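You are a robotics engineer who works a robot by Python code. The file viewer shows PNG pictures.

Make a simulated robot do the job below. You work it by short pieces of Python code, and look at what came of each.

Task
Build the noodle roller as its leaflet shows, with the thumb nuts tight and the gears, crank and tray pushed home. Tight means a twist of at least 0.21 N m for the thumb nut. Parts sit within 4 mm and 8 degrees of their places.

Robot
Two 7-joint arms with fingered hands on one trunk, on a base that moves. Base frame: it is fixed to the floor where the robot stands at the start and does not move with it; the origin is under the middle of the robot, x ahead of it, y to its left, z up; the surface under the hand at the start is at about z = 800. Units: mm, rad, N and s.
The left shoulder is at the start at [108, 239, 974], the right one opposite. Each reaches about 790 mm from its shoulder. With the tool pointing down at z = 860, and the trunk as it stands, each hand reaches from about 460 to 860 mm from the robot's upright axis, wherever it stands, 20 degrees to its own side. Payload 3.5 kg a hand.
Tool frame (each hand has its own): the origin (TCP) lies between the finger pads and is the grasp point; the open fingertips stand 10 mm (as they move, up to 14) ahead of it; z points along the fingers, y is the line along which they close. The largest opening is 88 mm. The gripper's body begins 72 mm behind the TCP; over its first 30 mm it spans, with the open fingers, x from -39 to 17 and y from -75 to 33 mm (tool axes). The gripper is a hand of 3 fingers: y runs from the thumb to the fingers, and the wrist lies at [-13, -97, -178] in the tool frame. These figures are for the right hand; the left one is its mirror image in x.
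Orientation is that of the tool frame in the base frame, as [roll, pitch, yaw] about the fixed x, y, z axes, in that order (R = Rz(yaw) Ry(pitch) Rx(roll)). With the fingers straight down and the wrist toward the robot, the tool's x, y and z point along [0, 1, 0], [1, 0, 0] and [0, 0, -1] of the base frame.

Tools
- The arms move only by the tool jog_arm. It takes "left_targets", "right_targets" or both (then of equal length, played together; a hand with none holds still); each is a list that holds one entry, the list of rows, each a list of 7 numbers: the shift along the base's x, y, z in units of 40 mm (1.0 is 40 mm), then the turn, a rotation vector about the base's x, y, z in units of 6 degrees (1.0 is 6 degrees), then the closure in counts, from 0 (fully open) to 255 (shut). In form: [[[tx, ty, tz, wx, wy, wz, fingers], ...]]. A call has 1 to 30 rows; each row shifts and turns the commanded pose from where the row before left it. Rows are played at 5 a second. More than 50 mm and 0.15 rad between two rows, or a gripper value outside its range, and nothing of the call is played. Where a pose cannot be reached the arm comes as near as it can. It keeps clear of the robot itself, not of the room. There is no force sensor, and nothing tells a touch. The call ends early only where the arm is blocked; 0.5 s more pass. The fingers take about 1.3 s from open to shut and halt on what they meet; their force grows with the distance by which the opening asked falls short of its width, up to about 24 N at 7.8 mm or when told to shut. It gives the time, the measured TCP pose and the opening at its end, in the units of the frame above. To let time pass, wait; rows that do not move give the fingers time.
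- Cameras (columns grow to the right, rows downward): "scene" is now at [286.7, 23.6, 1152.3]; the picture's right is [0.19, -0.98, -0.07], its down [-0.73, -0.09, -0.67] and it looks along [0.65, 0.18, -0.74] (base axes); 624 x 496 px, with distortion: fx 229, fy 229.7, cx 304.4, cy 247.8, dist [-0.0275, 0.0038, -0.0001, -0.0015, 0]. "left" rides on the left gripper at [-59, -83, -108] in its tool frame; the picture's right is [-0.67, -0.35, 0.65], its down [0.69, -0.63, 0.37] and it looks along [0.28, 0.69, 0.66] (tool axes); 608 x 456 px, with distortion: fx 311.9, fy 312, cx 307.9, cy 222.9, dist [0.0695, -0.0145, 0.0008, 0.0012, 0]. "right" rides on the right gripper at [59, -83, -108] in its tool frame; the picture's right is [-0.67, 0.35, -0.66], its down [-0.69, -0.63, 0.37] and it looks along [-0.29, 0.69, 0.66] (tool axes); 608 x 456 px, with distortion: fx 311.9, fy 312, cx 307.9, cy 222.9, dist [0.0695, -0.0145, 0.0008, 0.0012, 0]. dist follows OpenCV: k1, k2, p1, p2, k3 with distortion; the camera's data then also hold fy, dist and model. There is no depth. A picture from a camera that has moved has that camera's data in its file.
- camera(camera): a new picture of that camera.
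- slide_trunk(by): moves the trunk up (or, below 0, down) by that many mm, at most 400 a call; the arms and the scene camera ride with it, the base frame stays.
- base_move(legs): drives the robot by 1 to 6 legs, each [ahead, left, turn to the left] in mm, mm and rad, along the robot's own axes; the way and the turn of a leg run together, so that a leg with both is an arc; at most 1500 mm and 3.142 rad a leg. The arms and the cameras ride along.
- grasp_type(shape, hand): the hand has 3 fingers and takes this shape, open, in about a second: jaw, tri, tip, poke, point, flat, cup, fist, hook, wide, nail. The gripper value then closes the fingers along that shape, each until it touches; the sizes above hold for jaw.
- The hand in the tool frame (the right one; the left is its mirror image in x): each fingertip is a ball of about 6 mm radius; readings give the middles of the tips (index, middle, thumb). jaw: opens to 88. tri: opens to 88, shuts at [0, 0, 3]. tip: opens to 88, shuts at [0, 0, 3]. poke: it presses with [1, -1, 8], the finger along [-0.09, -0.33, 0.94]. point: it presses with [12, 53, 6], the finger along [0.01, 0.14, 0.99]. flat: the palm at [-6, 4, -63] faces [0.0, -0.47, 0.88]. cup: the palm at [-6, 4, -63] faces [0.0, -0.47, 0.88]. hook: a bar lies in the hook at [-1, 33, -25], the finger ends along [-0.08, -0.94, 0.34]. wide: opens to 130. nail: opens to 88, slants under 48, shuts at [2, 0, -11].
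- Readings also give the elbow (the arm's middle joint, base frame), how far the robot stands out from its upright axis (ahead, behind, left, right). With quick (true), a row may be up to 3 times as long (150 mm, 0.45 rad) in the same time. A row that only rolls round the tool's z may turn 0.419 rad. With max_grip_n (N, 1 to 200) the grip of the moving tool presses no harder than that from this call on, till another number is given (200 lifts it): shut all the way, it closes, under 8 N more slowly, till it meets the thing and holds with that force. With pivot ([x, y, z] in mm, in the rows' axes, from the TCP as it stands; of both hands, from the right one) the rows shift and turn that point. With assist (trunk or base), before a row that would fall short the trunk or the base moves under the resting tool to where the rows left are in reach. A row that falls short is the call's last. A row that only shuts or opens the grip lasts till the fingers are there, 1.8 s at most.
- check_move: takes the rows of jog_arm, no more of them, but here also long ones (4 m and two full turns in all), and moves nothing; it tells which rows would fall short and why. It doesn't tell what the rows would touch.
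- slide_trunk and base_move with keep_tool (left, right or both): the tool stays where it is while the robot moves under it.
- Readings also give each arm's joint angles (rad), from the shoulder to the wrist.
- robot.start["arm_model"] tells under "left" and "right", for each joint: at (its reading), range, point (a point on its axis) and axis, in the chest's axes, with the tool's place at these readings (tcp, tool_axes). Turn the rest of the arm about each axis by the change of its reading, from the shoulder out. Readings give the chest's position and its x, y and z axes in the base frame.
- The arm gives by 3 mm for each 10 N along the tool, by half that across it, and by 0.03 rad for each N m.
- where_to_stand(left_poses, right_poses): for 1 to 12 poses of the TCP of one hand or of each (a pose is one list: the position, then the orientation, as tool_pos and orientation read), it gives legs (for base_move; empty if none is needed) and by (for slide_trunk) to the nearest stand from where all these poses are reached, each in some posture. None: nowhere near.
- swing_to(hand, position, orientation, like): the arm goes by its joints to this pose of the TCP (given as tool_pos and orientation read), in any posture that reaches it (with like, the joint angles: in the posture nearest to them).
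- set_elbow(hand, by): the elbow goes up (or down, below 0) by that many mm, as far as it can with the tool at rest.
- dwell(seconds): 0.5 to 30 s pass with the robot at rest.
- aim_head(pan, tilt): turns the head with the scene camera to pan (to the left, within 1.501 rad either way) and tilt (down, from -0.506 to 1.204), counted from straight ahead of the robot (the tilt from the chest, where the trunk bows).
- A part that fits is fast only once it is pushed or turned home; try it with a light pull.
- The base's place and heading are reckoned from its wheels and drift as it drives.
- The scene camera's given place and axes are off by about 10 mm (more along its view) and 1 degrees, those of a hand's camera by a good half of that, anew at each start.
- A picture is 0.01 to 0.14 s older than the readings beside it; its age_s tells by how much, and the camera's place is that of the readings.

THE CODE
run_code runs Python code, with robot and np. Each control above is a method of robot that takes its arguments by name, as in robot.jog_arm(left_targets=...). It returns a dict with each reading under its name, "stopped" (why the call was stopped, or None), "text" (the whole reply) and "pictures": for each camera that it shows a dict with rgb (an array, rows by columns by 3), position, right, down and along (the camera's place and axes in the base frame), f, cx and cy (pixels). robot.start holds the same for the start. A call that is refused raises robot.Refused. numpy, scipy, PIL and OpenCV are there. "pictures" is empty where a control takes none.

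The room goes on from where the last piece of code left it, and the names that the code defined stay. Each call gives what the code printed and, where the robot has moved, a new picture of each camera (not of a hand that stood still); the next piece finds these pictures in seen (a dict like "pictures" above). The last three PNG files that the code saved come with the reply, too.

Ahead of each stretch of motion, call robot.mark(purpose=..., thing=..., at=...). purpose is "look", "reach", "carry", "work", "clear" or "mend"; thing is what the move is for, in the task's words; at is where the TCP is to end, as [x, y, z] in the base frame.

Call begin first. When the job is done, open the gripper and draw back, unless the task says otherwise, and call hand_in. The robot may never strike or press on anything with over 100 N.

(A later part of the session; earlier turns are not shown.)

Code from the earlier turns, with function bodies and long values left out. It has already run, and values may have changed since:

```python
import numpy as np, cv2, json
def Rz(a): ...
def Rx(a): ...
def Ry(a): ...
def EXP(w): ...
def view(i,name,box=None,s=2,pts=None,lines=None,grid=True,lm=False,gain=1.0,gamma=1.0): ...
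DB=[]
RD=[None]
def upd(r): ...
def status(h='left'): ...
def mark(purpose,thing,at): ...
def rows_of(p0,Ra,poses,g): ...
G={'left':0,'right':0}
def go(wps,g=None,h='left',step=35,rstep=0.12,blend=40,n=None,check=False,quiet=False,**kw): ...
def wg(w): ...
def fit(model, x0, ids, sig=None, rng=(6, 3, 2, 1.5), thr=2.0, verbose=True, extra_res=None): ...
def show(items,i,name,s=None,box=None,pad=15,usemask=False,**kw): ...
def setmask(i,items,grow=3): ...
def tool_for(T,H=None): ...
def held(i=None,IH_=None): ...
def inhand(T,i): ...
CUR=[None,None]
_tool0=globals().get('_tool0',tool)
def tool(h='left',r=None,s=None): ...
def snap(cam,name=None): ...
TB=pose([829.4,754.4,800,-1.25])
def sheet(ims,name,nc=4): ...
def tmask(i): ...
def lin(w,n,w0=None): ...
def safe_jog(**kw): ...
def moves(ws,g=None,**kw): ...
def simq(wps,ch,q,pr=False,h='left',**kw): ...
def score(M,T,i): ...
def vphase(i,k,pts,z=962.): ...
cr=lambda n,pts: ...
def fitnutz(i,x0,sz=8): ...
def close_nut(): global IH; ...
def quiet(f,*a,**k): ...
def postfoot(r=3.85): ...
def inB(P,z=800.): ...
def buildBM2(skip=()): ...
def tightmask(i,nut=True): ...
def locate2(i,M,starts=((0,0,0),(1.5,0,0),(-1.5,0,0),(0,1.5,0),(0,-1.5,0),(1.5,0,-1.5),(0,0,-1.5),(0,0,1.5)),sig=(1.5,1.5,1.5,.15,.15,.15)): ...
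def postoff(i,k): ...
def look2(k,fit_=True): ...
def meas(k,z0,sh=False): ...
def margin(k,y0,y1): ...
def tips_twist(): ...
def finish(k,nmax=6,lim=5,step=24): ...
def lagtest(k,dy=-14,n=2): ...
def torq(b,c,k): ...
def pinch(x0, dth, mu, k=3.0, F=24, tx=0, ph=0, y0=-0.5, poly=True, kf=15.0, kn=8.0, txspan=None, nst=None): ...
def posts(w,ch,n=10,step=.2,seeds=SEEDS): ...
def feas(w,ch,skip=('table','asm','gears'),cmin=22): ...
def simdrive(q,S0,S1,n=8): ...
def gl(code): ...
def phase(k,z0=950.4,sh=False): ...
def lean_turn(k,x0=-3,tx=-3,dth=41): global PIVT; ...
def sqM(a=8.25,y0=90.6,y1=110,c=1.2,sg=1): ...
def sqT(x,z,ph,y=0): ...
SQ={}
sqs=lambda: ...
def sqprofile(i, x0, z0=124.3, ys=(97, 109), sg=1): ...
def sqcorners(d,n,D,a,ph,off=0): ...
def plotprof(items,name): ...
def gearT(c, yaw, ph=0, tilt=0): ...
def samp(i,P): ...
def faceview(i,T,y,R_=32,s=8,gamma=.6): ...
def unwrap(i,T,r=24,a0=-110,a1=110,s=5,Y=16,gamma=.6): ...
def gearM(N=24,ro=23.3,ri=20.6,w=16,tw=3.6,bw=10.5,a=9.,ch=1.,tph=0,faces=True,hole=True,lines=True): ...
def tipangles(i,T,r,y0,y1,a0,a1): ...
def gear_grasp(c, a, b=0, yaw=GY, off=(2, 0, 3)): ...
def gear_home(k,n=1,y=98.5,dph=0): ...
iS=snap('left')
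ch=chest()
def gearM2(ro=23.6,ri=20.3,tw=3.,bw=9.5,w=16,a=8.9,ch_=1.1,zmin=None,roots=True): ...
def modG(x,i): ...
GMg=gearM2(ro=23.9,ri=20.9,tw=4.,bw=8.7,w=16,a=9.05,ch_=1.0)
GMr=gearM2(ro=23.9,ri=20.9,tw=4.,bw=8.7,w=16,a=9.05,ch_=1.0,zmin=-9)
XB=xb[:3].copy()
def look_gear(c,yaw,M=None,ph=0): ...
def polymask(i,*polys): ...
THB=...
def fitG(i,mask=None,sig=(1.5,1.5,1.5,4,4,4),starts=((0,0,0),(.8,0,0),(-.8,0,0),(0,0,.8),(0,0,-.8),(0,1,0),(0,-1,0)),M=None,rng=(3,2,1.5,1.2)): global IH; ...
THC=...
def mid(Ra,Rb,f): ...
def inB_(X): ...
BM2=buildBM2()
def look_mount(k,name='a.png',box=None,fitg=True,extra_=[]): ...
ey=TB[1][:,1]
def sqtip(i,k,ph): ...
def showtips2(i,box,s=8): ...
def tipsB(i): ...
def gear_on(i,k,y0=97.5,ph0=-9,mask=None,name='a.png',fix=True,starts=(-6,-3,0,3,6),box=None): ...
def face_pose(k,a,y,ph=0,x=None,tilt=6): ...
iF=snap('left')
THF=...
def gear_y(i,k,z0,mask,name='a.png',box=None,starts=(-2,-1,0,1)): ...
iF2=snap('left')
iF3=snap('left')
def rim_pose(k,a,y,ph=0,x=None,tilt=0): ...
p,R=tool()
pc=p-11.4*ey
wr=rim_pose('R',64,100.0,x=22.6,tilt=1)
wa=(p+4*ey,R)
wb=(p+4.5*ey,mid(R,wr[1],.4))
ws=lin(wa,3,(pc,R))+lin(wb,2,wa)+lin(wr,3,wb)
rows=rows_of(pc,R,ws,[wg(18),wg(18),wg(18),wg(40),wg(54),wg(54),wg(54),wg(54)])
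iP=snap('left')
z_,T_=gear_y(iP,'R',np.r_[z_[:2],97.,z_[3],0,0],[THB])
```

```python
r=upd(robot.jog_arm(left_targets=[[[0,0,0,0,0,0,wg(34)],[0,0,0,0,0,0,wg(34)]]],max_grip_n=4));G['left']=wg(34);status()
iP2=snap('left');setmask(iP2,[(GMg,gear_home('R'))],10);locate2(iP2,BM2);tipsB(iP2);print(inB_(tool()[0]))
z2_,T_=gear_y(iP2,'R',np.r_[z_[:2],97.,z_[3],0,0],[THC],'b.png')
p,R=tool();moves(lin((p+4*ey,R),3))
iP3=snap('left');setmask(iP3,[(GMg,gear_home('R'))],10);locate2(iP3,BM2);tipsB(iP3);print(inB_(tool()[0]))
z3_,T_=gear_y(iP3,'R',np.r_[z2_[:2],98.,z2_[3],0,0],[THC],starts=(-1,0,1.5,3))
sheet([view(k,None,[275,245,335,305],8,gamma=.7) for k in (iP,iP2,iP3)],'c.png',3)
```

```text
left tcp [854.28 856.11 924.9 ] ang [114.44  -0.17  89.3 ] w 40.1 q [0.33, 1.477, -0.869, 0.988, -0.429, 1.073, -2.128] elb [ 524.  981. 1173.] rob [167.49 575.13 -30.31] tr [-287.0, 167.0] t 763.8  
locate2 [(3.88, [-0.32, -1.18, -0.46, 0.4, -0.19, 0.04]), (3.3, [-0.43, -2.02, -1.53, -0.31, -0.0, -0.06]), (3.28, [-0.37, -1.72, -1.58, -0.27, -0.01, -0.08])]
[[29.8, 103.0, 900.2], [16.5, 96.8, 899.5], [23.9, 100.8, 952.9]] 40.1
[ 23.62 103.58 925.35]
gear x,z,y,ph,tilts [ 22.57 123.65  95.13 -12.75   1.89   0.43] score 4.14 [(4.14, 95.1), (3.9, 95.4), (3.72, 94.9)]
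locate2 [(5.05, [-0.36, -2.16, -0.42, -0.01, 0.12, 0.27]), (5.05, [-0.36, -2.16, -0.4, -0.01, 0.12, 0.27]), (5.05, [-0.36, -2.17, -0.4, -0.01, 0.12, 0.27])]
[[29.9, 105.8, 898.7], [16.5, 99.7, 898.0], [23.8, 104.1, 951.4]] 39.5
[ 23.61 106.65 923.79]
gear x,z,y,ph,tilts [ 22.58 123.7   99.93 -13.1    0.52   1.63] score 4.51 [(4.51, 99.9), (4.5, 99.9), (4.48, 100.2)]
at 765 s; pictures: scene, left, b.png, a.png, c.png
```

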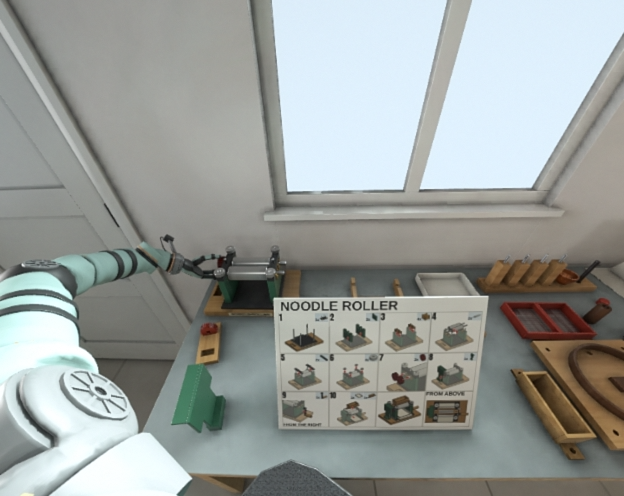

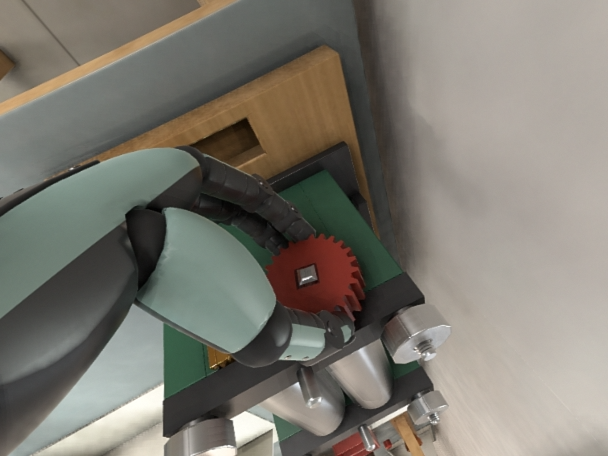

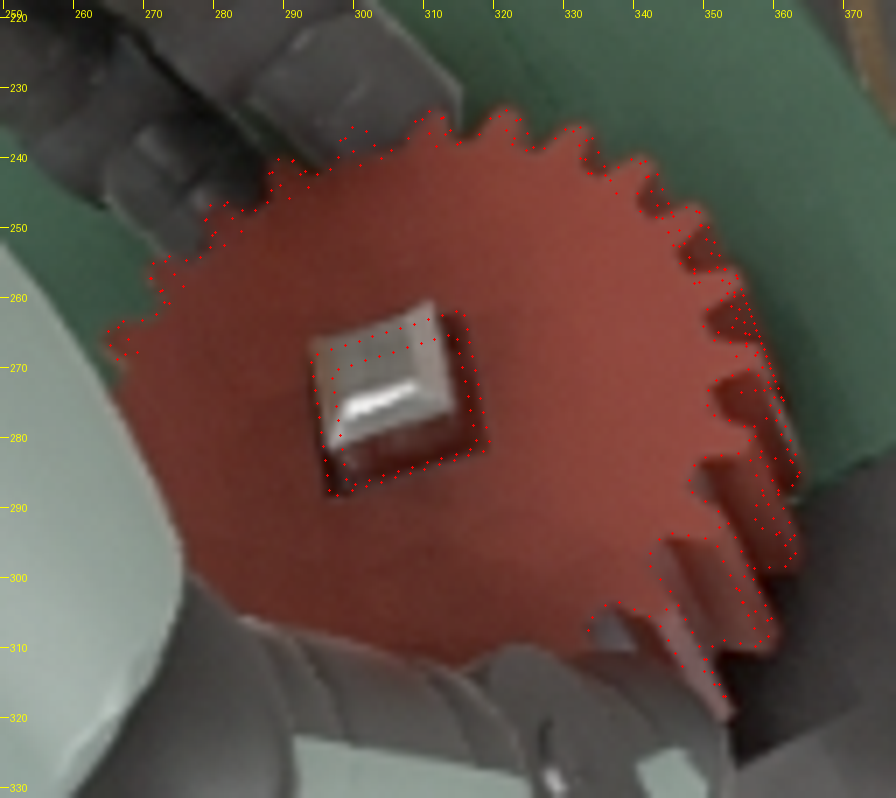

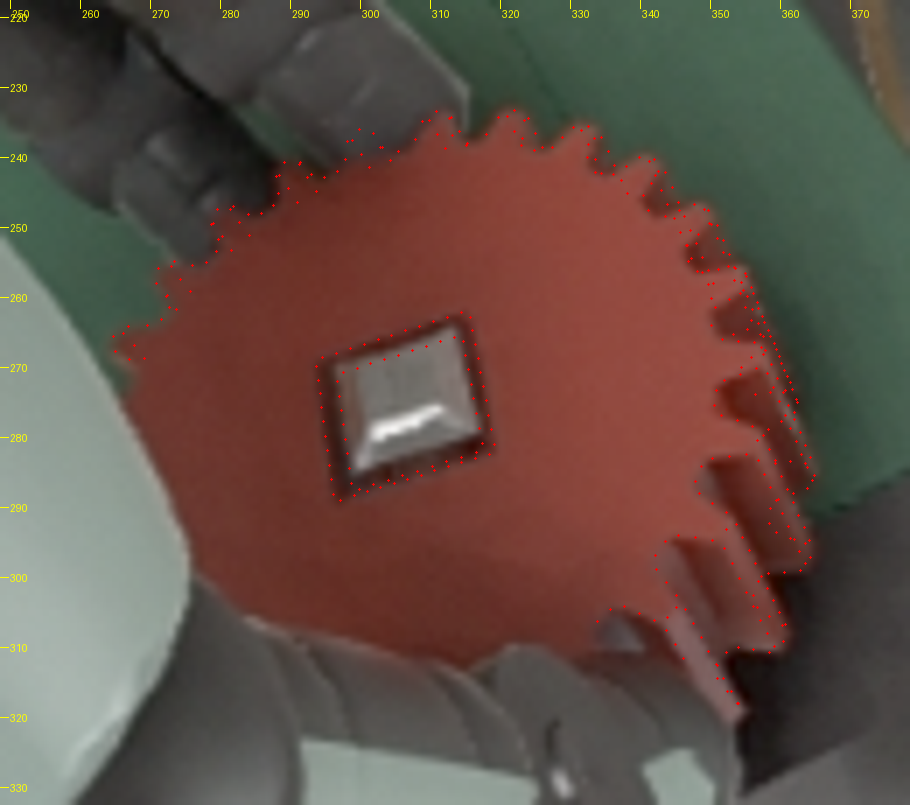

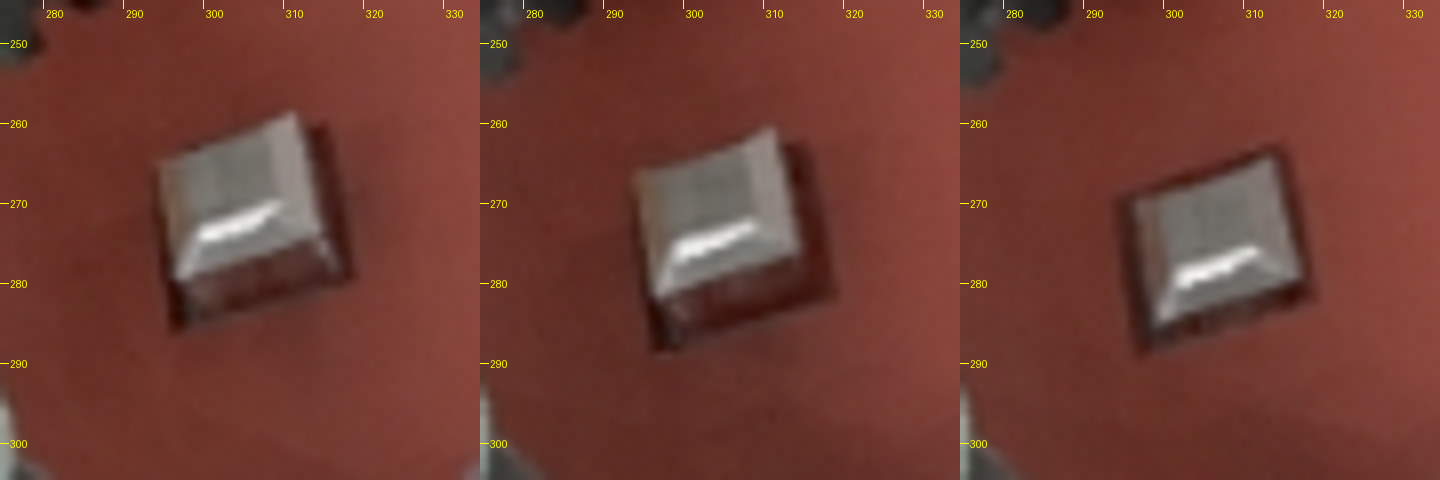

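```python
def proud(i,z):
    ms=DB[i].get('mask');polymask(i,THC)
    def md(u,kk): return sqM(8.15,y0=110.5,y1=112.5,c=1.4),sqT(u[0],u[1],u[2],u[3])
    rs=[]
    for d in (-3,-2,-1,0):
        u=fit(md,[z[0],z[1]+.3,z[3],d],[i],sig=[.15,.1,2,3],rng=(1.5,1.2,1),verbose=False);rs.append((score(*md(u,0),i),u))
    s,u=max(rs,key=lambda a:a[0]);print('square',u,'tip %.2f'%(112.5+u[3]),'proud %.2f'%(112.5+u[3]-z[2]-8),round(s,2));DB[i]['mask']=ms
    return show([md(u,0)],i,None,s=12,gamma=.7,box=[285,250,325,295])
zP=np.array([22.29,123.52,96.85,-13.37,0,0])
sheet([proud(iP,zP),proud(iP3,z3_)],'a.png',2)
# roller's end gaps in the same pictures
sheet([view(k,None,[250,330,420,456],6,gamma=.7) for k in (iP,iP3)],'b.png',2)
```

```text
square [ 22.34 123.82 -13.27  -2.77] tip 109.73 proud 4.88 6.57
square [ 22.6  124.   -13.11  -2.1 ] tip 110.40 proud 2.47 6.41
at 765 s; pictures: a.png
```

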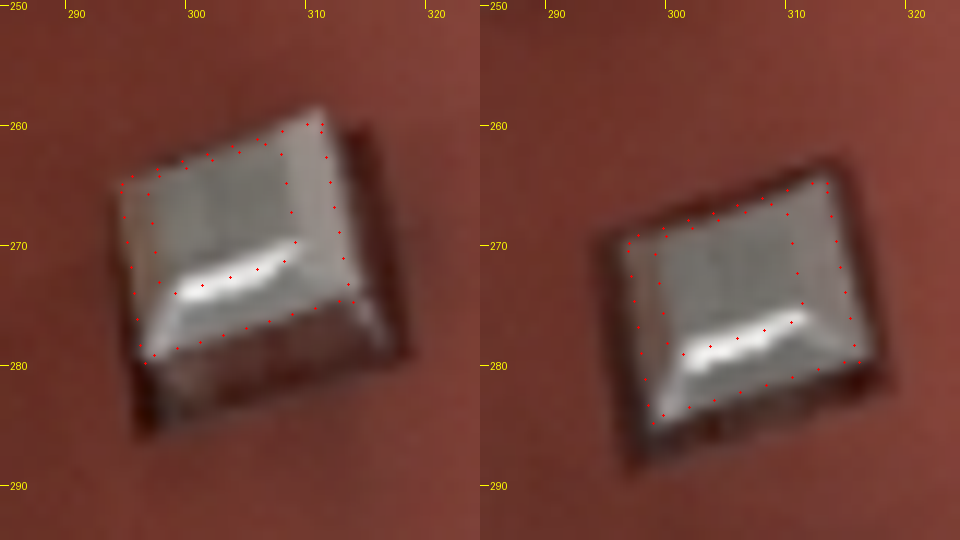

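```python
p,R=tool();c=TB[0]+TB[1]@[22.6,100,124.]
Rq=EXP(ey*np.radians(9));w=(c+Rq@(p-c)-4.0*ey,Rq@R);w2=(w[0]-4.5*ey,w[1])
moves(lin(w,3)+lin(w2,2,w),g=wg(30),max_grip_n=16)
iP4=snap('left');setmask(iP4,[(GMg,gear_home('R'))],10);locate2(iP4,BM2);tipsB(iP4);print(inB_(tool()[0]),inB_(w2[0]))
z4_,T_=gear_y(iP4,'R',np.r_[z3_[:2],97.,z3_[3]+9,0,0],[THC])
proud(iP4,z4_).save('b.png')
```

```text
locate2 [(4.83, [-0.26, -1.74, -1.15, 0.01, 0.02, 0.12]), (4.83, [-0.27, -1.72, -1.15, 0.01, 0.03, 0.13]), (4.83, [-0.27, -1.75, -1.16, 0.01, 0.02, 0.12])]
[[26.6, 102.2, 898.4], [12.8, 96.0, 900.0], [28.8, 100.6, 948.6]] 36.1
[ 23.41 102.27 923.16] [ 23.57  98.15 923.64]
gear x,z,y,ph,tilts [ 22.91 123.67  96.52  -2.06   0.12  -0.17] score 4.04 [(4.04, 96.5), (4.04, 96.5), (4.04, 96.5)]
square [ 22.95 123.97  -2.54  -2.29] tip 110.21 proud 5.69 6.6
at 766 s; pictures: scene, left, a.png, b.png
```

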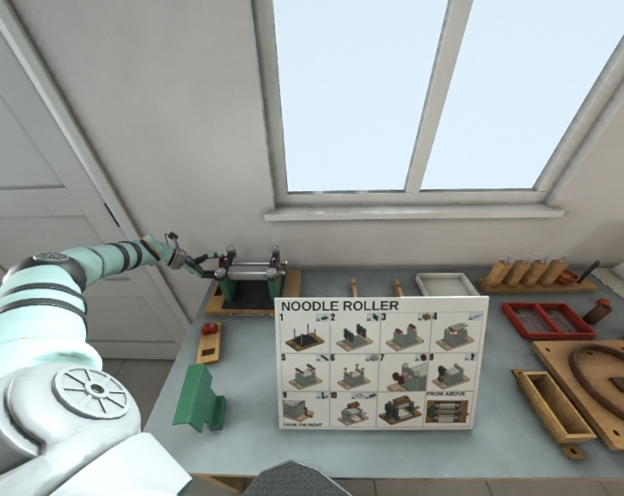

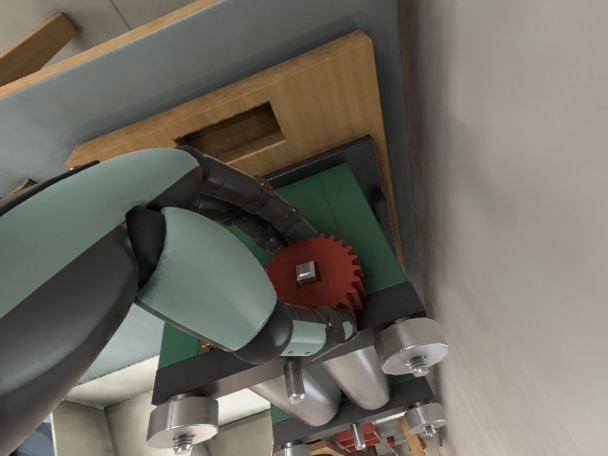

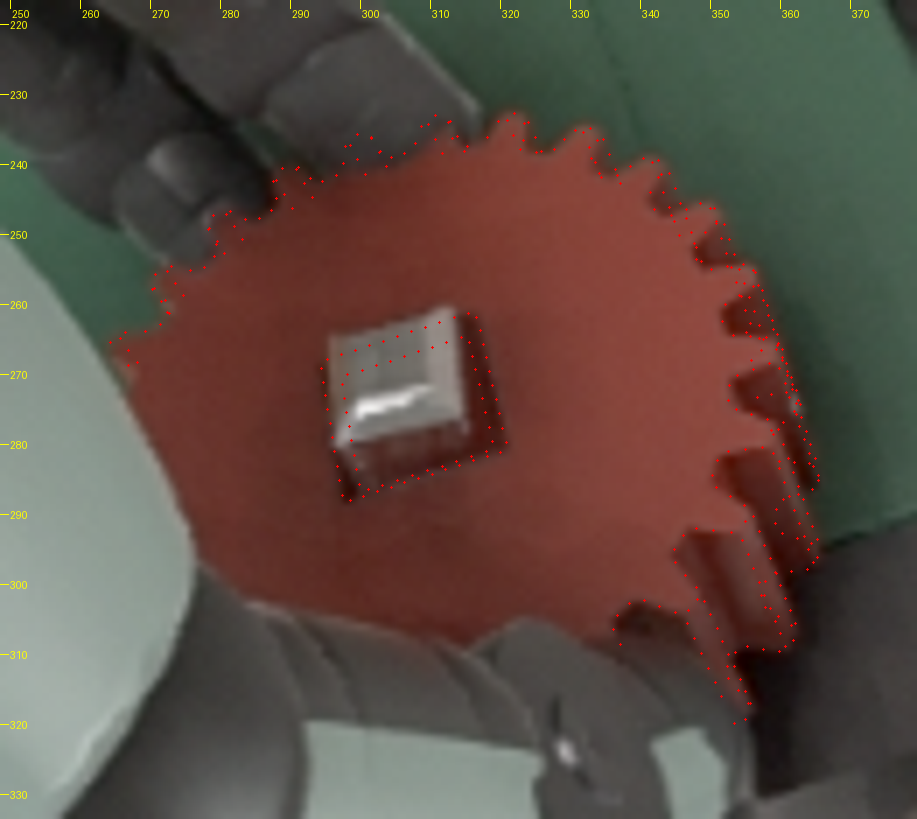

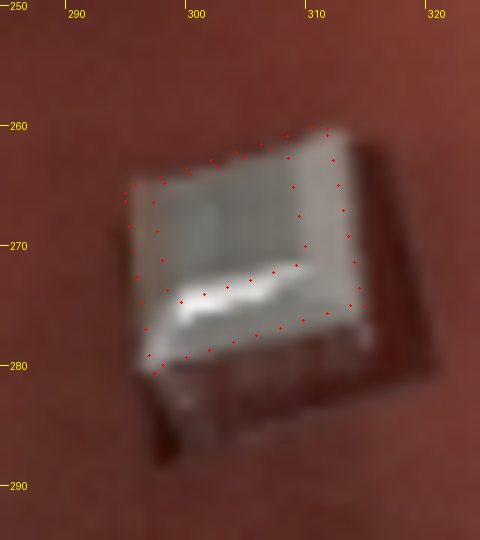

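```python
mark('clear','gear',tool()[0]+25*ey)
p,R=tool()
moves([(p+2.5*ey,R)])
r=upd(robot.jog_arm(left_targets=[[[0,0,0,0,0,0,wg(60)]]],max_grip_n=10));G['left']=wg(60)
iP5=snap('left');setmask(iP5,[(GMg,gear_home('R'))],10);locate2(iP5,BM2);tipsB(iP5);print(inB_(tool()[0]))
zR,TGR=gear_y(iP5,'R',np.r_[z4_[:2],97.,z4_[3],0,0],[THB])
AL=52;GYB=12.5
def offs(a,out): return np.array([1.7,-.3,3])+out*np.array([np.cos(np.radians(a)),0,np.sin(np.radians(a))])
wB=gear_grasp(XB+[0,0,1.0],AL,yaw=GYB,off=offs(AL,2.3));hB=(wB[0]+[-2,0,40],wB[1])
p,R=tool();qa=np.array(RD[0]['left_joint angles'])
pathB=[(p+26*ey,R),(np.array([790,920,930.]),mid(hB[1],R,.8)),(np.array([700,895,905.]),mid(hB[1],R,.3)),hB]
qq=simq(pathB,ch,qa,pr=True);qq=simq([wB],ch,qq);print('cam',wB[0]+wB[1]@[-59,-83,-108])
```

```text
locate2 [(4.65, [-0.08, -2.48, 0.49, 0.04, 0.07, 0.22]), (4.04, [0.03, -0.93, -0.25, 0.34, 0.01, 0.13]), (4.04, [-0.06, -0.87, -0.24, 0.36, 0.03, 0.13])]
[[24.1, 100.1, 887.3], [10.6, 94.2, 890.9], [31.2, 97.5, 960.8]] 59.8
[ 23.77 100.85 924.27]
gear x,z,y,ph,tilts [ 22.87 123.6   97.02   3.02  -0.87  -0.5 ] score 4.4 [(4.4, 97.0), (4.4, 97.0), (3.96, 96.6)]
     [853. 860. 926.] [ 0.45  1.46 -0.97  0.88 -0.58  1.25 -2.  ] [ 534.  972. 1171.] {'leaf': 246, 'wall': 79, 'sill': 177, 'table': 71, 'guard': 194, 'rib': 378, 'asm': 8, 'gears': 111}
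     [834. 894. 926.] [ 0.32  1.51 -0.93  0.91 -0.45  1.28 -1.99] [ 517.  989. 1177.] {'leaf': 257, 'wall': 106, 'sill': 214, 'table': 71, 'guard': 197, 'rib': 391, 'asm': 38, 'gears': 102}
     [801. 913. 929.] [ 0.09  1.62 -0.87  1.11 -0.16  1.19 -1.93] [ 492. 1010. 1204.] {'leaf': 270, 'wall': 153, 'sill': 248, 'table': 74, 'guard': 210, 'rib': 387, 'asm': 52, 'gears': 74}
     [777. 916. 926.] [-0.07  1.69 -0.85  1.27  0.12  1.12 -1.9 ] [ 479. 1018. 1225.] {'leaf': 277, 'wall': 178, 'sill': 267, 'table': 74, 'guard': 208, 'rib': 372, 'asm': 51, 'gears': 54}
     [759. 911. 921.] [-0.18  1.75 -0.84  1.43  0.38  1.05 -1.87] [ 474. 1020. 1240.] {'leaf': 281, 'wall': 196, 'sill': 280, 'table': 73, 'guard': 181, 'rib': 351, 'asm': 44, 'gears': 37}
     [740. 906. 916.] [-0.26  1.79 -0.83  1.58  0.63  1.01 -1.87] [ 471. 1020. 1254.] {'leaf': 282, 'wall': 214, 'sill': 290, 'table': 74, 'guard': 156, 'rib': 332, 'asm': 44, 'gears': 25}
     [722. 901. 911.] [-0.31  1.83 -0.84  1.71  0.86  1.   -1.87] [ 471. 1018. 1265.] {'leaf': 262, 'wall': 234, 'sill': 298, 'table': 75, 'guard': 134, 'rib': 316, 'asm': 49, 'gears': 26}
     [704. 895. 905.] [-0.35  1.86 -0.86  1.83  1.06  1.   -1.86] [ 471. 1016. 1272.] {'leaf': 244, 'wall': 255, 'sill': 305, 'table': 77, 'guard': 116, 'rib': 302, 'asm': 58, 'gears': 28}
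     [690. 886. 895.] [-0.35  1.85 -0.86  1.93  1.26  0.98 -1.84] [ 470. 1017. 1271.] {'leaf': 227, 'wall': 272, 'sill': 311, 'table': 74, 'guard': 98, 'rib': 288, 'asm': 64, 'gears': 25}
     [678. 875. 882.] [-0.34  1.83 -0.85  2.02  1.46  0.95 -1.82] [ 469. 1019. 1264.] {'leaf': 213, 'wall': 282, 'sill': 316, 'table': 64, 'guard': 77, 'rib': 273, 'asm': 69, 'gears': 15}
     [666. 864. 869.] [-0.32  1.8  -0.85  2.08  1.66  0.92 -1.8 ] [ 468. 1022. 1256.] {'leaf': 199, 'wall': 289, 'sill': 320, 'table': 54, 'guard': 56, 'rib': 259, 'asm': 76, 'gears': 5}
  err 0.1 margin 0.42 j4 {'table': 52, 'guard': 54, 'asm': 8, 'gears': 3} end [-0.32  1.79 -0.85  2.09  1.69  0.92 -1.79] elb [ 468. 1022. 1255.]
  err 0.0 margin 0.44 j4 {'table': 12, 'guard': 54, 'gears': -17} end [-0.28  1.63 -0.86  1.97  1.66  0.85 -1.81] elb [ 457. 1032. 1208.]
cam [530.17 917.6  847.24]
at 768 s; pictures: scene, left, a.png
```

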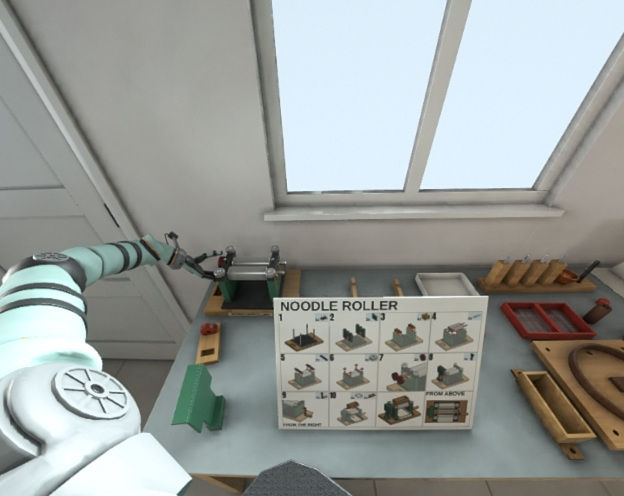

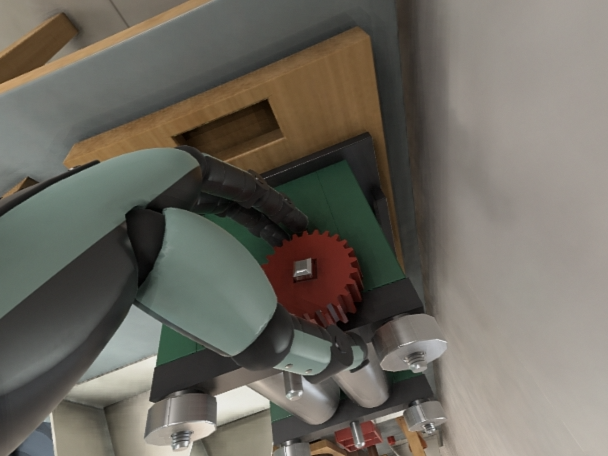

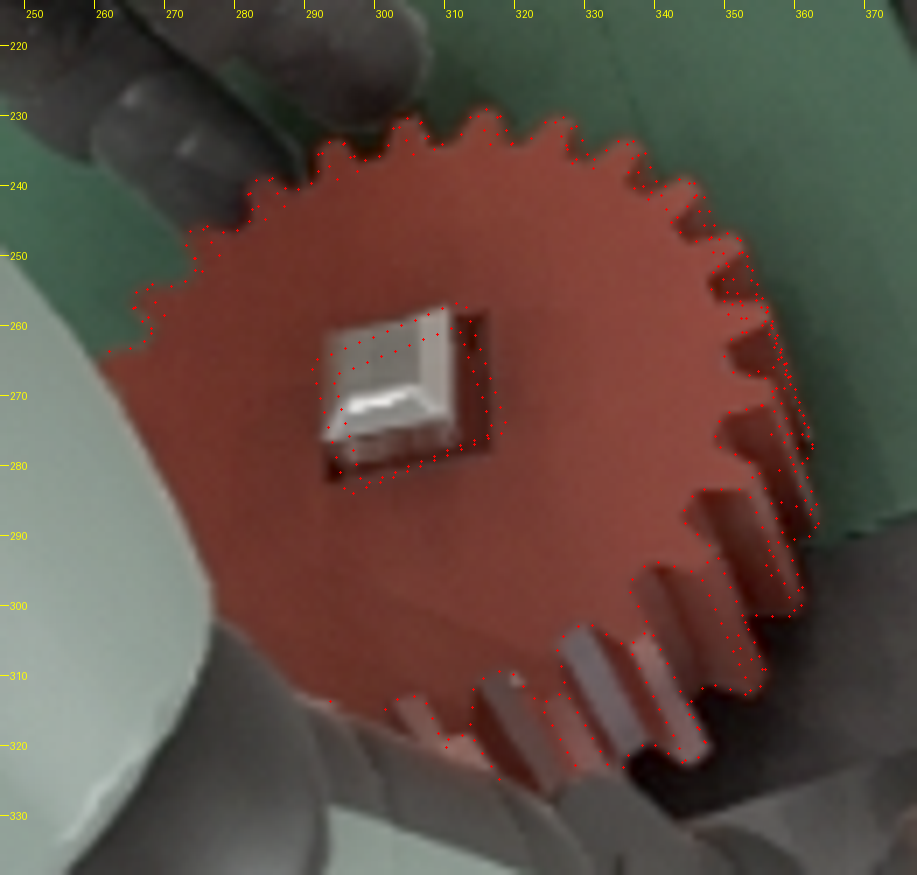

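```python
zR,TGR=gear_y(iP5,'R',np.r_[z4_[:2],97.,-11.4,0,0],[THB],name=None)
mark('reach','gear',wB[0])
r=go(pathB,g=wg(64),step=28,rstep=.12,blend=25)
iB=snap('left');setmask(iB,[(GMg,gearT(XB,GYB))],8);locate2(iB,BM2)
DB[iB]['mask']=tmask(iB);res=[]
for d in ((0,0,0),(1,0,0),(-1,0,0),(0,1,0),(0,-1,0),(0,0,1),(0,0,-1)):
    x=fit(lambda x,k:(GMr,gearT(x[:3],x[3],x[4])),np.r_[XB+d,GYB,0],[iB],sig=[2,2,2,1,2],rng=(3,2,1.5,1.2),verbose=False);res.append((score(GMr,gearT(x[:3],x[3],x[4]),iB),x))
s,xb=max(res,key=lambda a:a[0]);print(s,xb,XB,[round(float(a[0]),2) for a in res])
show([(GMr,gearT(xb[:3],xb[3],xb[4]))],iB,'a.png',s=7,gamma=.7)
```

```text
gear x,z,y,ph,tilts [ 22.88 123.6   97.   -11.39  -0.96  -0.27] score 4.5 [(4.5, 97.0), (4.5, 97.0), (4.5, 97.0)]
left tcp [662.31 861.57 867.6 ] ang [-77.51  51.97   0.15] w 64.2 q [-0.332, 1.813, -0.845, 2.114, 1.689, 0.946, -1.808] elb [ 473. 1019. 1256.] rob [167.49 575.13 -30.31] tr [-287.0, 167.0] t 773.3  
locate2 [(5.38, [1.93, -0.12, -1.96, -0.01, -0.04, 0.12]), (5.38, [1.92, -0.13, -2.03, -0.01, -0.03, 0.12]), (5.38, [1.94, -0.11, -2.01, -0.01, -0.04, 0.12])]
4.788801193237305 [672.31 865.47 825.42  12.22  -0.2 ] [672.19 864.38 825.74] [4.78, 4.78, 4.79, 4.79, 3.32, 3.76, 4.79]
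at 773 s; pictures: scene, left, a.png
```

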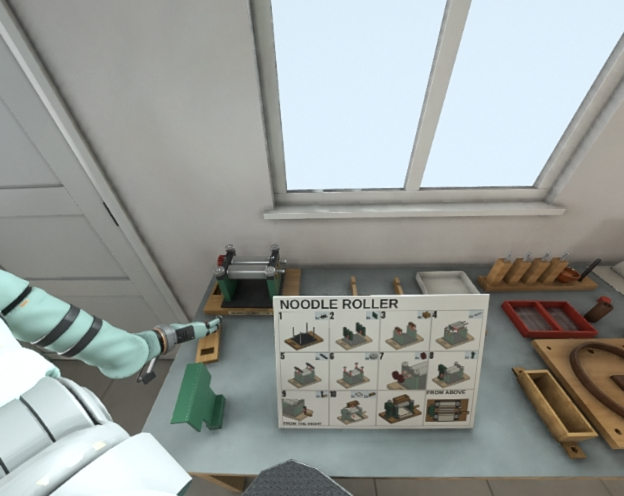

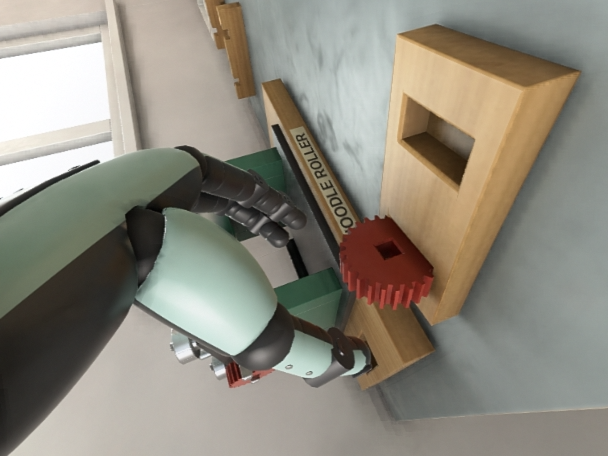

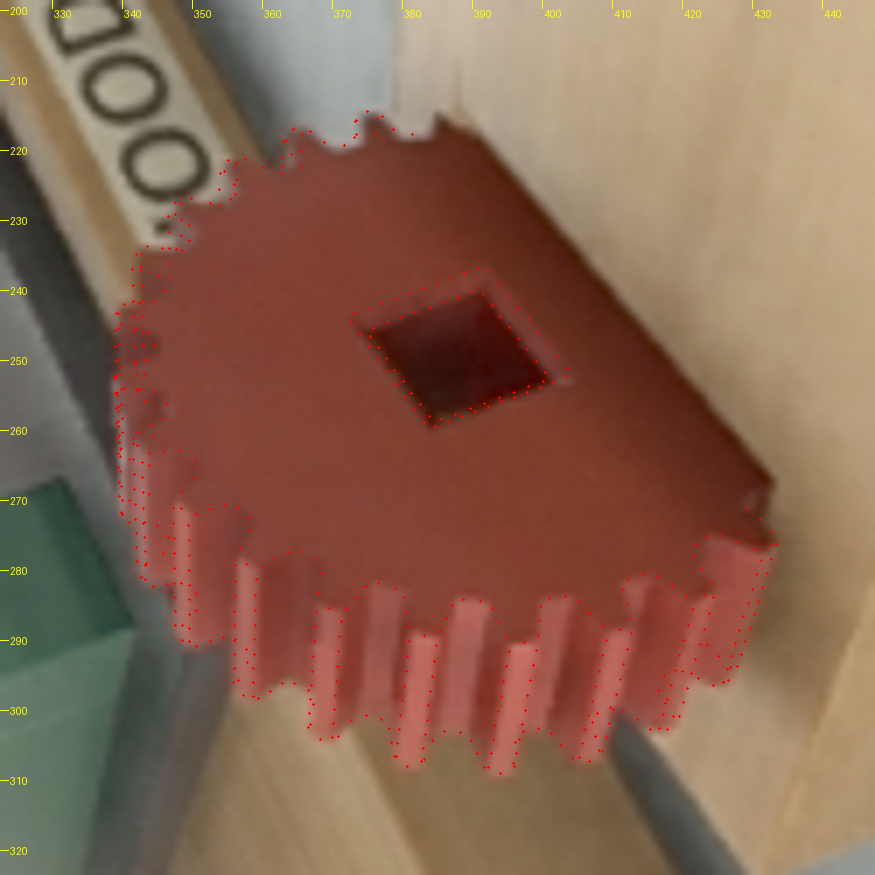

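```python
XB=xb[:3].copy();GYB=xb[3]
wB=gear_grasp(XB+[0,0,1.2],AL,yaw=GYB,off=offs(AL,2.3))
r=go([wB],g=wg(58),step=14)
def look_rack(c,yaw,name='a.png'):
    i=snap('left');polymask(i,THB);res=[]
    for d in ((0,0,0),(1,0,0),(-1,0,0),(0,1,0),(0,-1,0),(0,0,1),(0,0,-1),(0,-1,1)):
        x=fit(lambda x,k:(GMr,gearT(x[:3],yaw,0)),np.array(c)+d,[i],sig=[2,2,2],rng=(3,2,1.5,1.2),verbose=False);res.append((score(GMr,gearT(x,yaw,0),i),x))
    s,x=max(res,key=lambda a:a[0]);H=inhand(gearT(x,yaw,0),i);print(round(s,2),x,'in tool',H[0],'axial %.1f height %.1f'%(H[0]@H[1][:,1],H[0]@H[1][:,2]))
    show([(GMr,gearT(x,yaw,0))],i,name,s=7,gamma=.6,usemask=True);return i,H
iB2,IH=look_rack(XB,GYB);o=offs(AL,2.3);print('wanted',o,o@IH[1][:,1],o@IH[1][:,2]-1.2)
```

```text
left tcp [667.5  863.44 828.8 ] ang [-77.91  51.51   0.09] w 58.7 q [-0.267, 1.663, -0.881, 1.986, 1.656, 0.855, -1.799] elb [ 463. 1028. 1217.] rob [167.49 575.13 -30.31] tr [-287.0, 167.0] t 774.5  
3.0 [671.09 863.77 826.2 ] in tool [-0.89 -0.33  5.34] axial 3.6 height -4.0
wanted [ 3.12 -0.3   4.81] 5.707902563093725 -1.7434181798398727
at 774 s; pictures: scene, left, a.png
```

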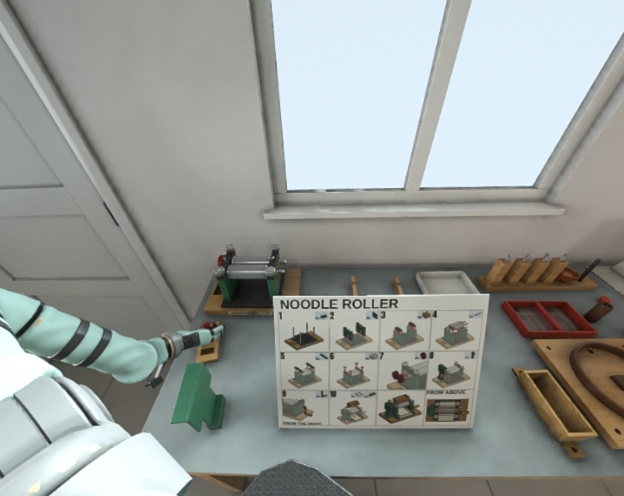

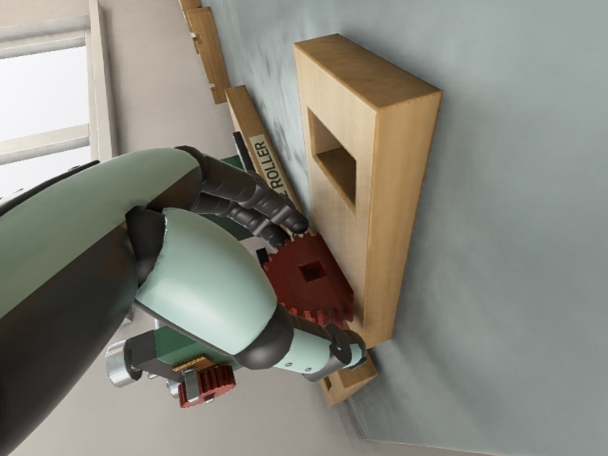

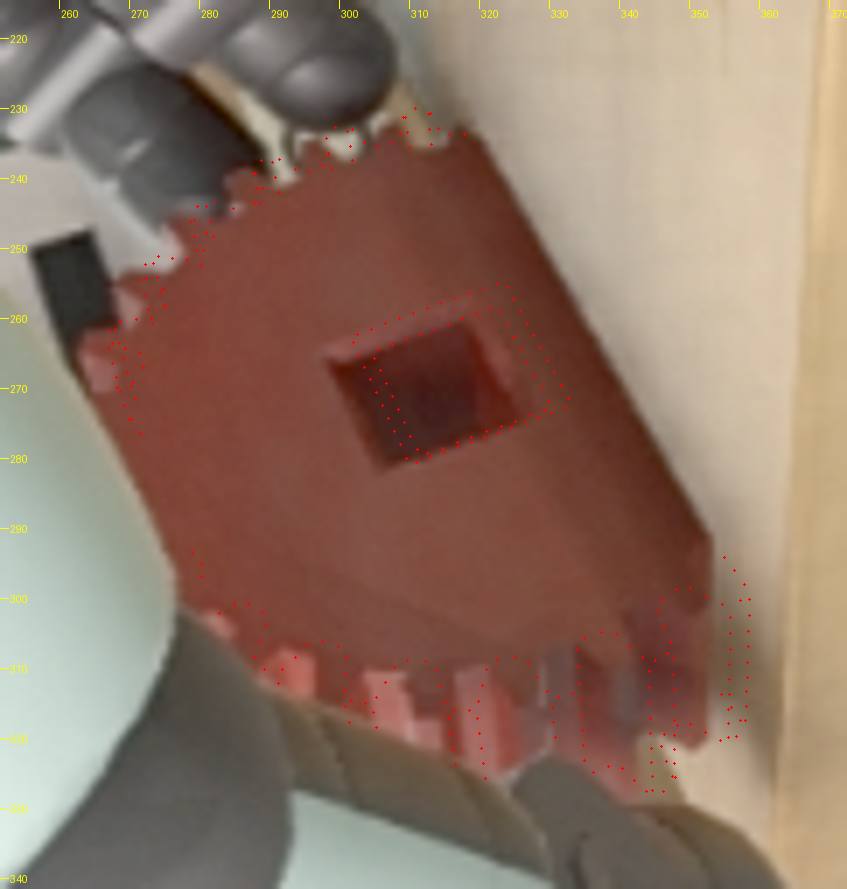

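```python
def refit_rack(i,c,yaw,name='a.png'):
    polymask(i,THB);res=[]
    for d in [(a,b,c_) for a in (0,) for b in (-2,-.7,.7) for c_ in (0,1.5,3)]:
        x=fit(lambda x,k:(GMr,gearT(x[:3],yaw,0)),np.array(c)+d,[i],sig=[2,2,2],rng=(3,2,1.5,1.2),verbose=False);res.append((score(GMr,gearT(x,yaw,0),i),x))
    s,x=max(res,key=lambda a:a[0]);H=inhand(gearT(x,yaw,0),i);print(round(s,2),x,'in tool',H[0],'axial %.1f height %.1f'%(H[0]@H[1][:,1],H[0]@H[1][:,2]))
    show([(GMr,gearT(x,yaw,0))],i,name,s=7,gamma=.6,usemask=True);return H
IH=refit_rack(iB2,XB,GYB);print(RD[0]['left_fingertips'])
```

```text
4.4 [672.68 863.03 828.08] in tool [1.45 0.72 5.27] axial 5.0 height -2.1
[[-4.7, 34.7, 4.2], [8.9, 35.0, 3.3], [-1.1, -34.7, 3.3]]
at 774 s; pictures: a.png
```

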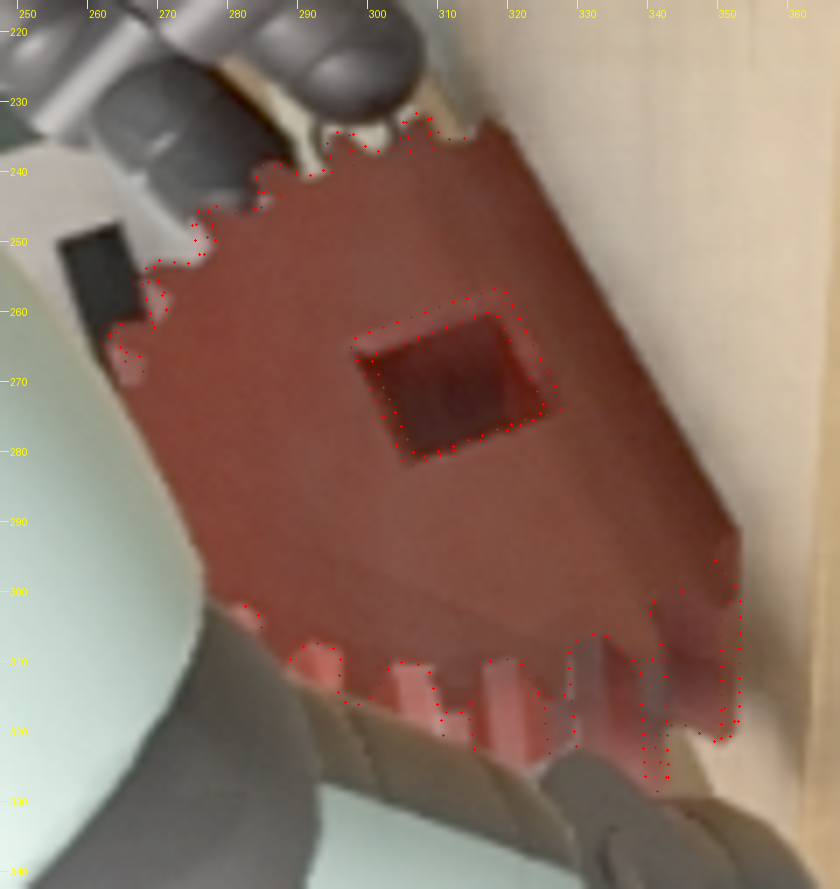

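```python
p,R=tool();ax=R@IH[1][:,1];d=-1.1*ax+[0,0,-.6]
rows=rows_of(p,R,[(p+d,R)],wg(52))+[[0,0,0,0,0,0,wg(30)]]*2
r=upd(robot.jog_arm(left_targets=[rows],max_grip_n=11));G['left']=wg(30);status()
IH=(IH[0]-R.T@d+[0,-.8,0],IH[1])
iB3=snap('left');fitG(iB3,M=GMr);print('axial',IH[0]@IH[1][:,1])
show([(GMr,held(iB3))],iB3,'a.png',s=7,gamma=.6)
p,R=tool();qa=np.array(RD[0]['left_joint angles'])
hv=tool_for(gear_home('F',y=127))
pathM=[(p+[0,0,38],R),(np.array([700,895,905.]),mid(R,hv[1],.35)),(np.array([775,912,925.]),mid(R,hv[1],.88)),(hv[0]+[0,12,0],hv[1]),hv]
qq=simq(pathM,ch,qa,pr=True);simq([tool_for(gear_home('F'))],ch,qq)
```

```text
left tcp [666.65 864.23 827.9 ] ang [-77.79  51.51   0.09] w 38.9 q [-0.269, 1.66, -0.881, 1.988, 1.655, 0.859, -1.803] elb [ 463. 1029. 1214.] rob [167.49 575.13 -30.31] tr [-287.0, 167.0] t 775.9  
score [4.36, 4.33, 4.36, 4.36, 3.94, 4.34, 4.34] dx [ 0.47 -0.01  0.8  -0.17  1.28 -0.82] IH [3.22 0.38 5.25] [0.61 0.   0.79]
axial 6.128300484525876
     [665. 863. 840.] [-0.27  1.69 -0.88  2.01  1.66  0.87 -1.8 ] [ 461. 1029. 1224.] {'leaf': 205, 'wall': 289, 'sill': 332, 'table': 25, 'guard': 55, 'rib': 256, 'asm': 76, 'gears': -7}
     [672. 868. 872.] [-0.3   1.81 -0.87  2.07  1.63  0.92 -1.86] [ 469. 1020. 1258.] {'leaf': 204, 'wall': 285, 'sill': 319, 'table': 56, 'guard': 61, 'rib': 263, 'asm': 72, 'gears': 7}
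     [682. 877. 884.] [-0.32  1.83 -0.87  2.03  1.53  0.95 -2.  ] [ 470. 1019. 1263.] {'leaf': 212, 'wall': 279, 'sill': 315, 'table': 63, 'guard': 74, 'rib': 276, 'asm': 66, 'gears': 14}
     [692. 887. 895.] [-0.33  1.85 -0.87  1.99  1.43  0.97 -2.13] [ 470. 1017. 1268.] {'leaf': 223, 'wall': 272, 'sill': 311, 'table': 68, 'guard': 89, 'rib': 287, 'asm': 62, 'gears': 19}
     [703. 895. 905.] [-0.33  1.85 -0.87  1.93  1.33  0.98 -2.25] [ 470. 1017. 1270.] {'leaf': 237, 'wall': 259, 'sill': 307, 'table': 68, 'guard': 106, 'rib': 300, 'asm': 57, 'gears': 19}
     [717. 899. 909.] [-0.32  1.83 -0.86  1.85  1.23  0.95 -2.37] [ 470. 1019. 1264.] {'leaf': 253, 'wall': 244, 'sill': 301, 'table': 64, 'guard': 122, 'rib': 312, 'asm': 50, 'gears': 15}
     [731. 902. 913.] [-0.3   1.8  -0.85  1.76  1.11  0.92 -2.46] [ 469. 1020. 1257.] {'leaf': 271, 'wall': 229, 'sill': 295, 'table': 62, 'guard': 140, 'rib': 326, 'asm': 44, 'gears': 14}
     [746. 905. 917.] [-0.27  1.78 -0.84  1.67  0.98  0.9  -2.55] [ 469. 1022. 1250.] {'leaf': 283, 'wall': 216, 'sill': 286, 'table': 61, 'guard': 160, 'rib': 342, 'asm': 42, 'gears': 25}
     [760. 909. 921.] [-0.23  1.75 -0.83  1.57  0.83  0.88 -2.61] [ 470. 1022. 1242.] {'leaf': 282, 'wall': 203, 'sill': 276, 'table': 62, 'guard': 182, 'rib': 360, 'asm': 45, 'gears': 35}
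     [777. 910. 924.] [-0.17  1.72 -0.83  1.46  0.66  0.85 -2.67] [ 473. 1022. 1231.] {'leaf': 281, 'wall': 184, 'sill': 264, 'table': 65, 'guard': 204, 'rib': 379, 'asm': 50, 'gears': 55}
     [804. 902. 925.] [-0.04  1.65 -0.84  1.34  0.45  0.81 -2.67] [ 481. 1017. 1213.] {'leaf': 276, 'wall': 154, 'sill': 241, 'table': 65, 'guard': 214, 'rib': 388, 'asm': 46, 'gears': 71}
  err 0.0 margin 0.33 j7 {'table': 25, 'guard': 55, 'asm': 33, 'gears': -7} end [-0.01  1.64 -0.84  1.35  0.43  0.76 -2.67] elb [ 483. 1016. 1211.]
  err 0.0 margin 0.32 j7 {'table': 65, 'asm': 5, 'gears': 57} end [-0.    1.65 -0.81  1.44  0.49  0.65 -2.68] elb [ 485. 1015. 1212.]
at 776 s; pictures: scene, left, a.png
```

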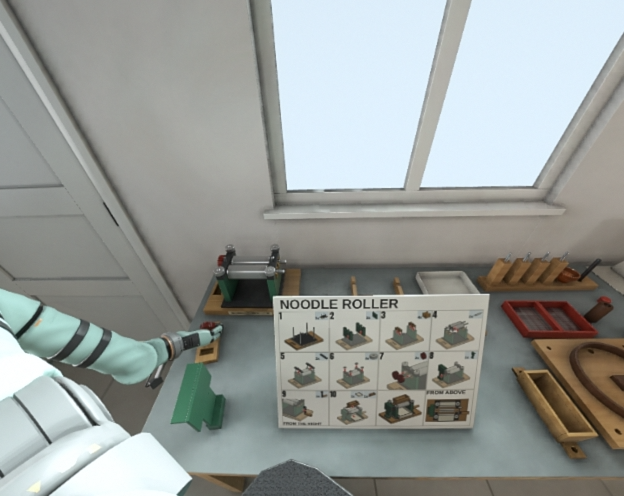

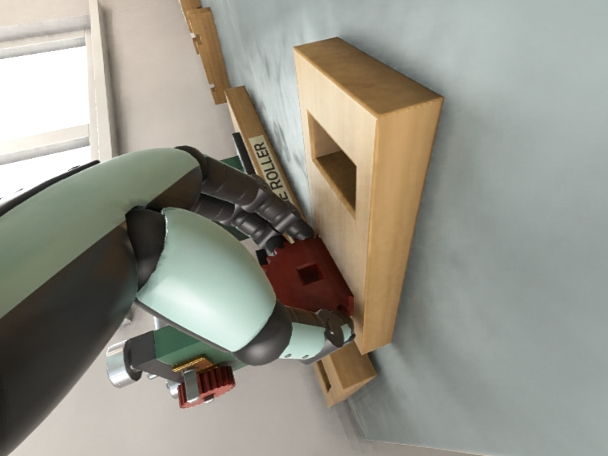

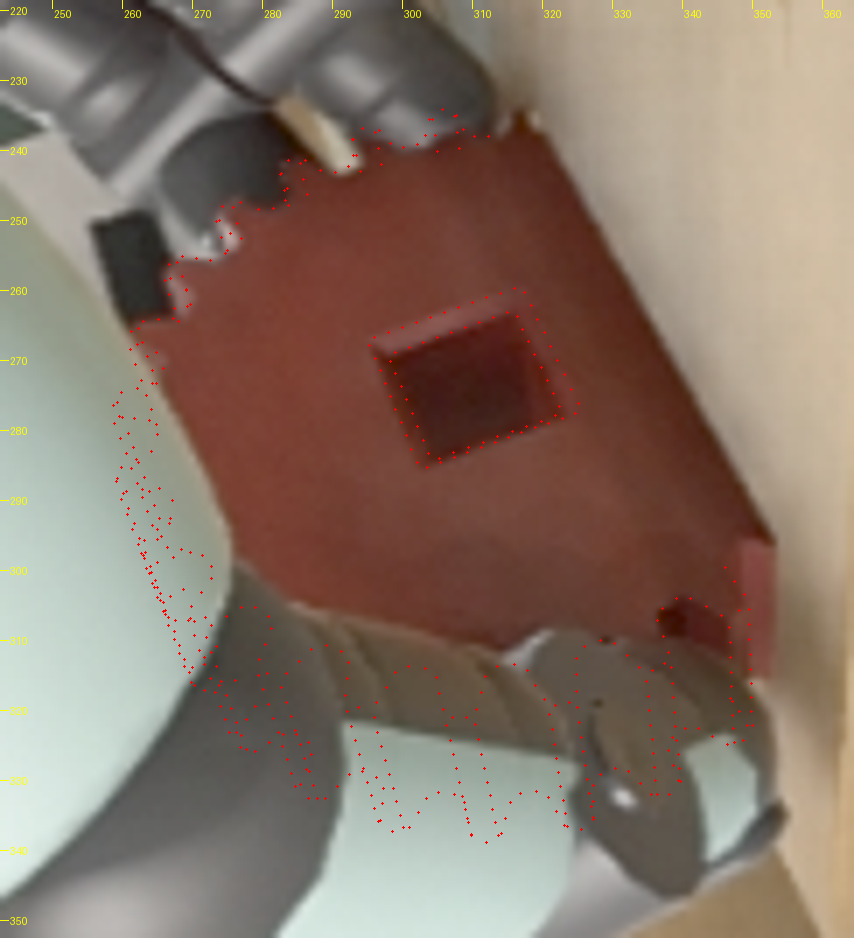

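```python
setmask(iB3,[(GMg,held(iB3))],8);locate2(iB3,BM2)
x=SQ['F'];ims=[]
for i in (iS,iF,iB3):
    ms=DB[i].pop('mask',None);DB[i]['mask']=tmask(i)
    u=fit(lambda u,k:(sqM(8.15,y1=112.5,c=1.4),sqT(*u)),[x[0],x[1],x[2],0],[i],sig=[.7,.2,4,1],rng=(2,1.5,1.2))
    ims.append(show([(sqM(8.15,y1=112.5,c=1.4),sqT(*u))],i,None,s=8,gamma=.7))
    if ms is not None: DB[i]['mask']=ms
sheet(ims,'b.png',3)
CUR[0]=None
p,R=tool();pathM[0]=(p+[0,0,38],R)
mark('carry','gear',tool_for(gear_home('F'))[0])
r=go(pathM,step=25,rstep=.11,blend=25)
iG=look_mount('F',extra_=[(GMg,TGR)])
```

```text
locate2 [(4.76, [1.12, 2.31, 0.78, 0.12, -0.07, -0.26]), (4.76, [1.07, 2.3, 0.7, 0.12, -0.05, -0.25]), (4.75, [1.13, 2.3, 0.65, 0.12, -0.05, -0.25])]
fit [-22.68 124.31 -10.74   0.19] n [80] med 0.27 sd [0.06 0.14 0.79 0.08]
fit [-22.47 124.29 -11.1    0.  ] n [8] med 0.14 sd [0.17 0.14 2.24 0.7 ]
fit [-22.37 124.19 -10.71  -0.39] n [36] med 0.18 sd [0.4  0.11 1.66 0.18]
left tcp [808.67 887.55 923.2 ] ang [126.76  -7.45  95.55] w 37.2 q [-0.045, 1.663, -0.812, 1.381, 0.449, 0.747, -2.676] elb [ 485. 1019. 1214.] rob [167.49 575.13 -30.31] tr [-287.0, 167.0] t 781.4  
locate2 [(4.62, [-1.06, -2.62, 1.13, -0.16, -0.04, 0.05]), (4.62, [-1.06, -2.59, 1.12, -0.16, -0.04, 0.06]), (4.61, [-1.03, -2.6, 1.13, -0.16, -0.04, 0.06])]
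score [4.54, 4.55, 4.54, 4.55, 4.54, 4.55, 4.55] dx [-0.51 -0.36  0.    0.95 -0.11 -1.96] IH [ 3.02 -0.13  4.96] [ 0.58 -0.02  0.81]
gear in base [-22.48 127.8  922.08] rot err (gear axes, deg) [-1.9 -0.5  0.8] tcp in base [-23.08 133.57 921.86] raw [808.67 887.55 923.2 ]
at 781 s; pictures: scene, left, a.png
```

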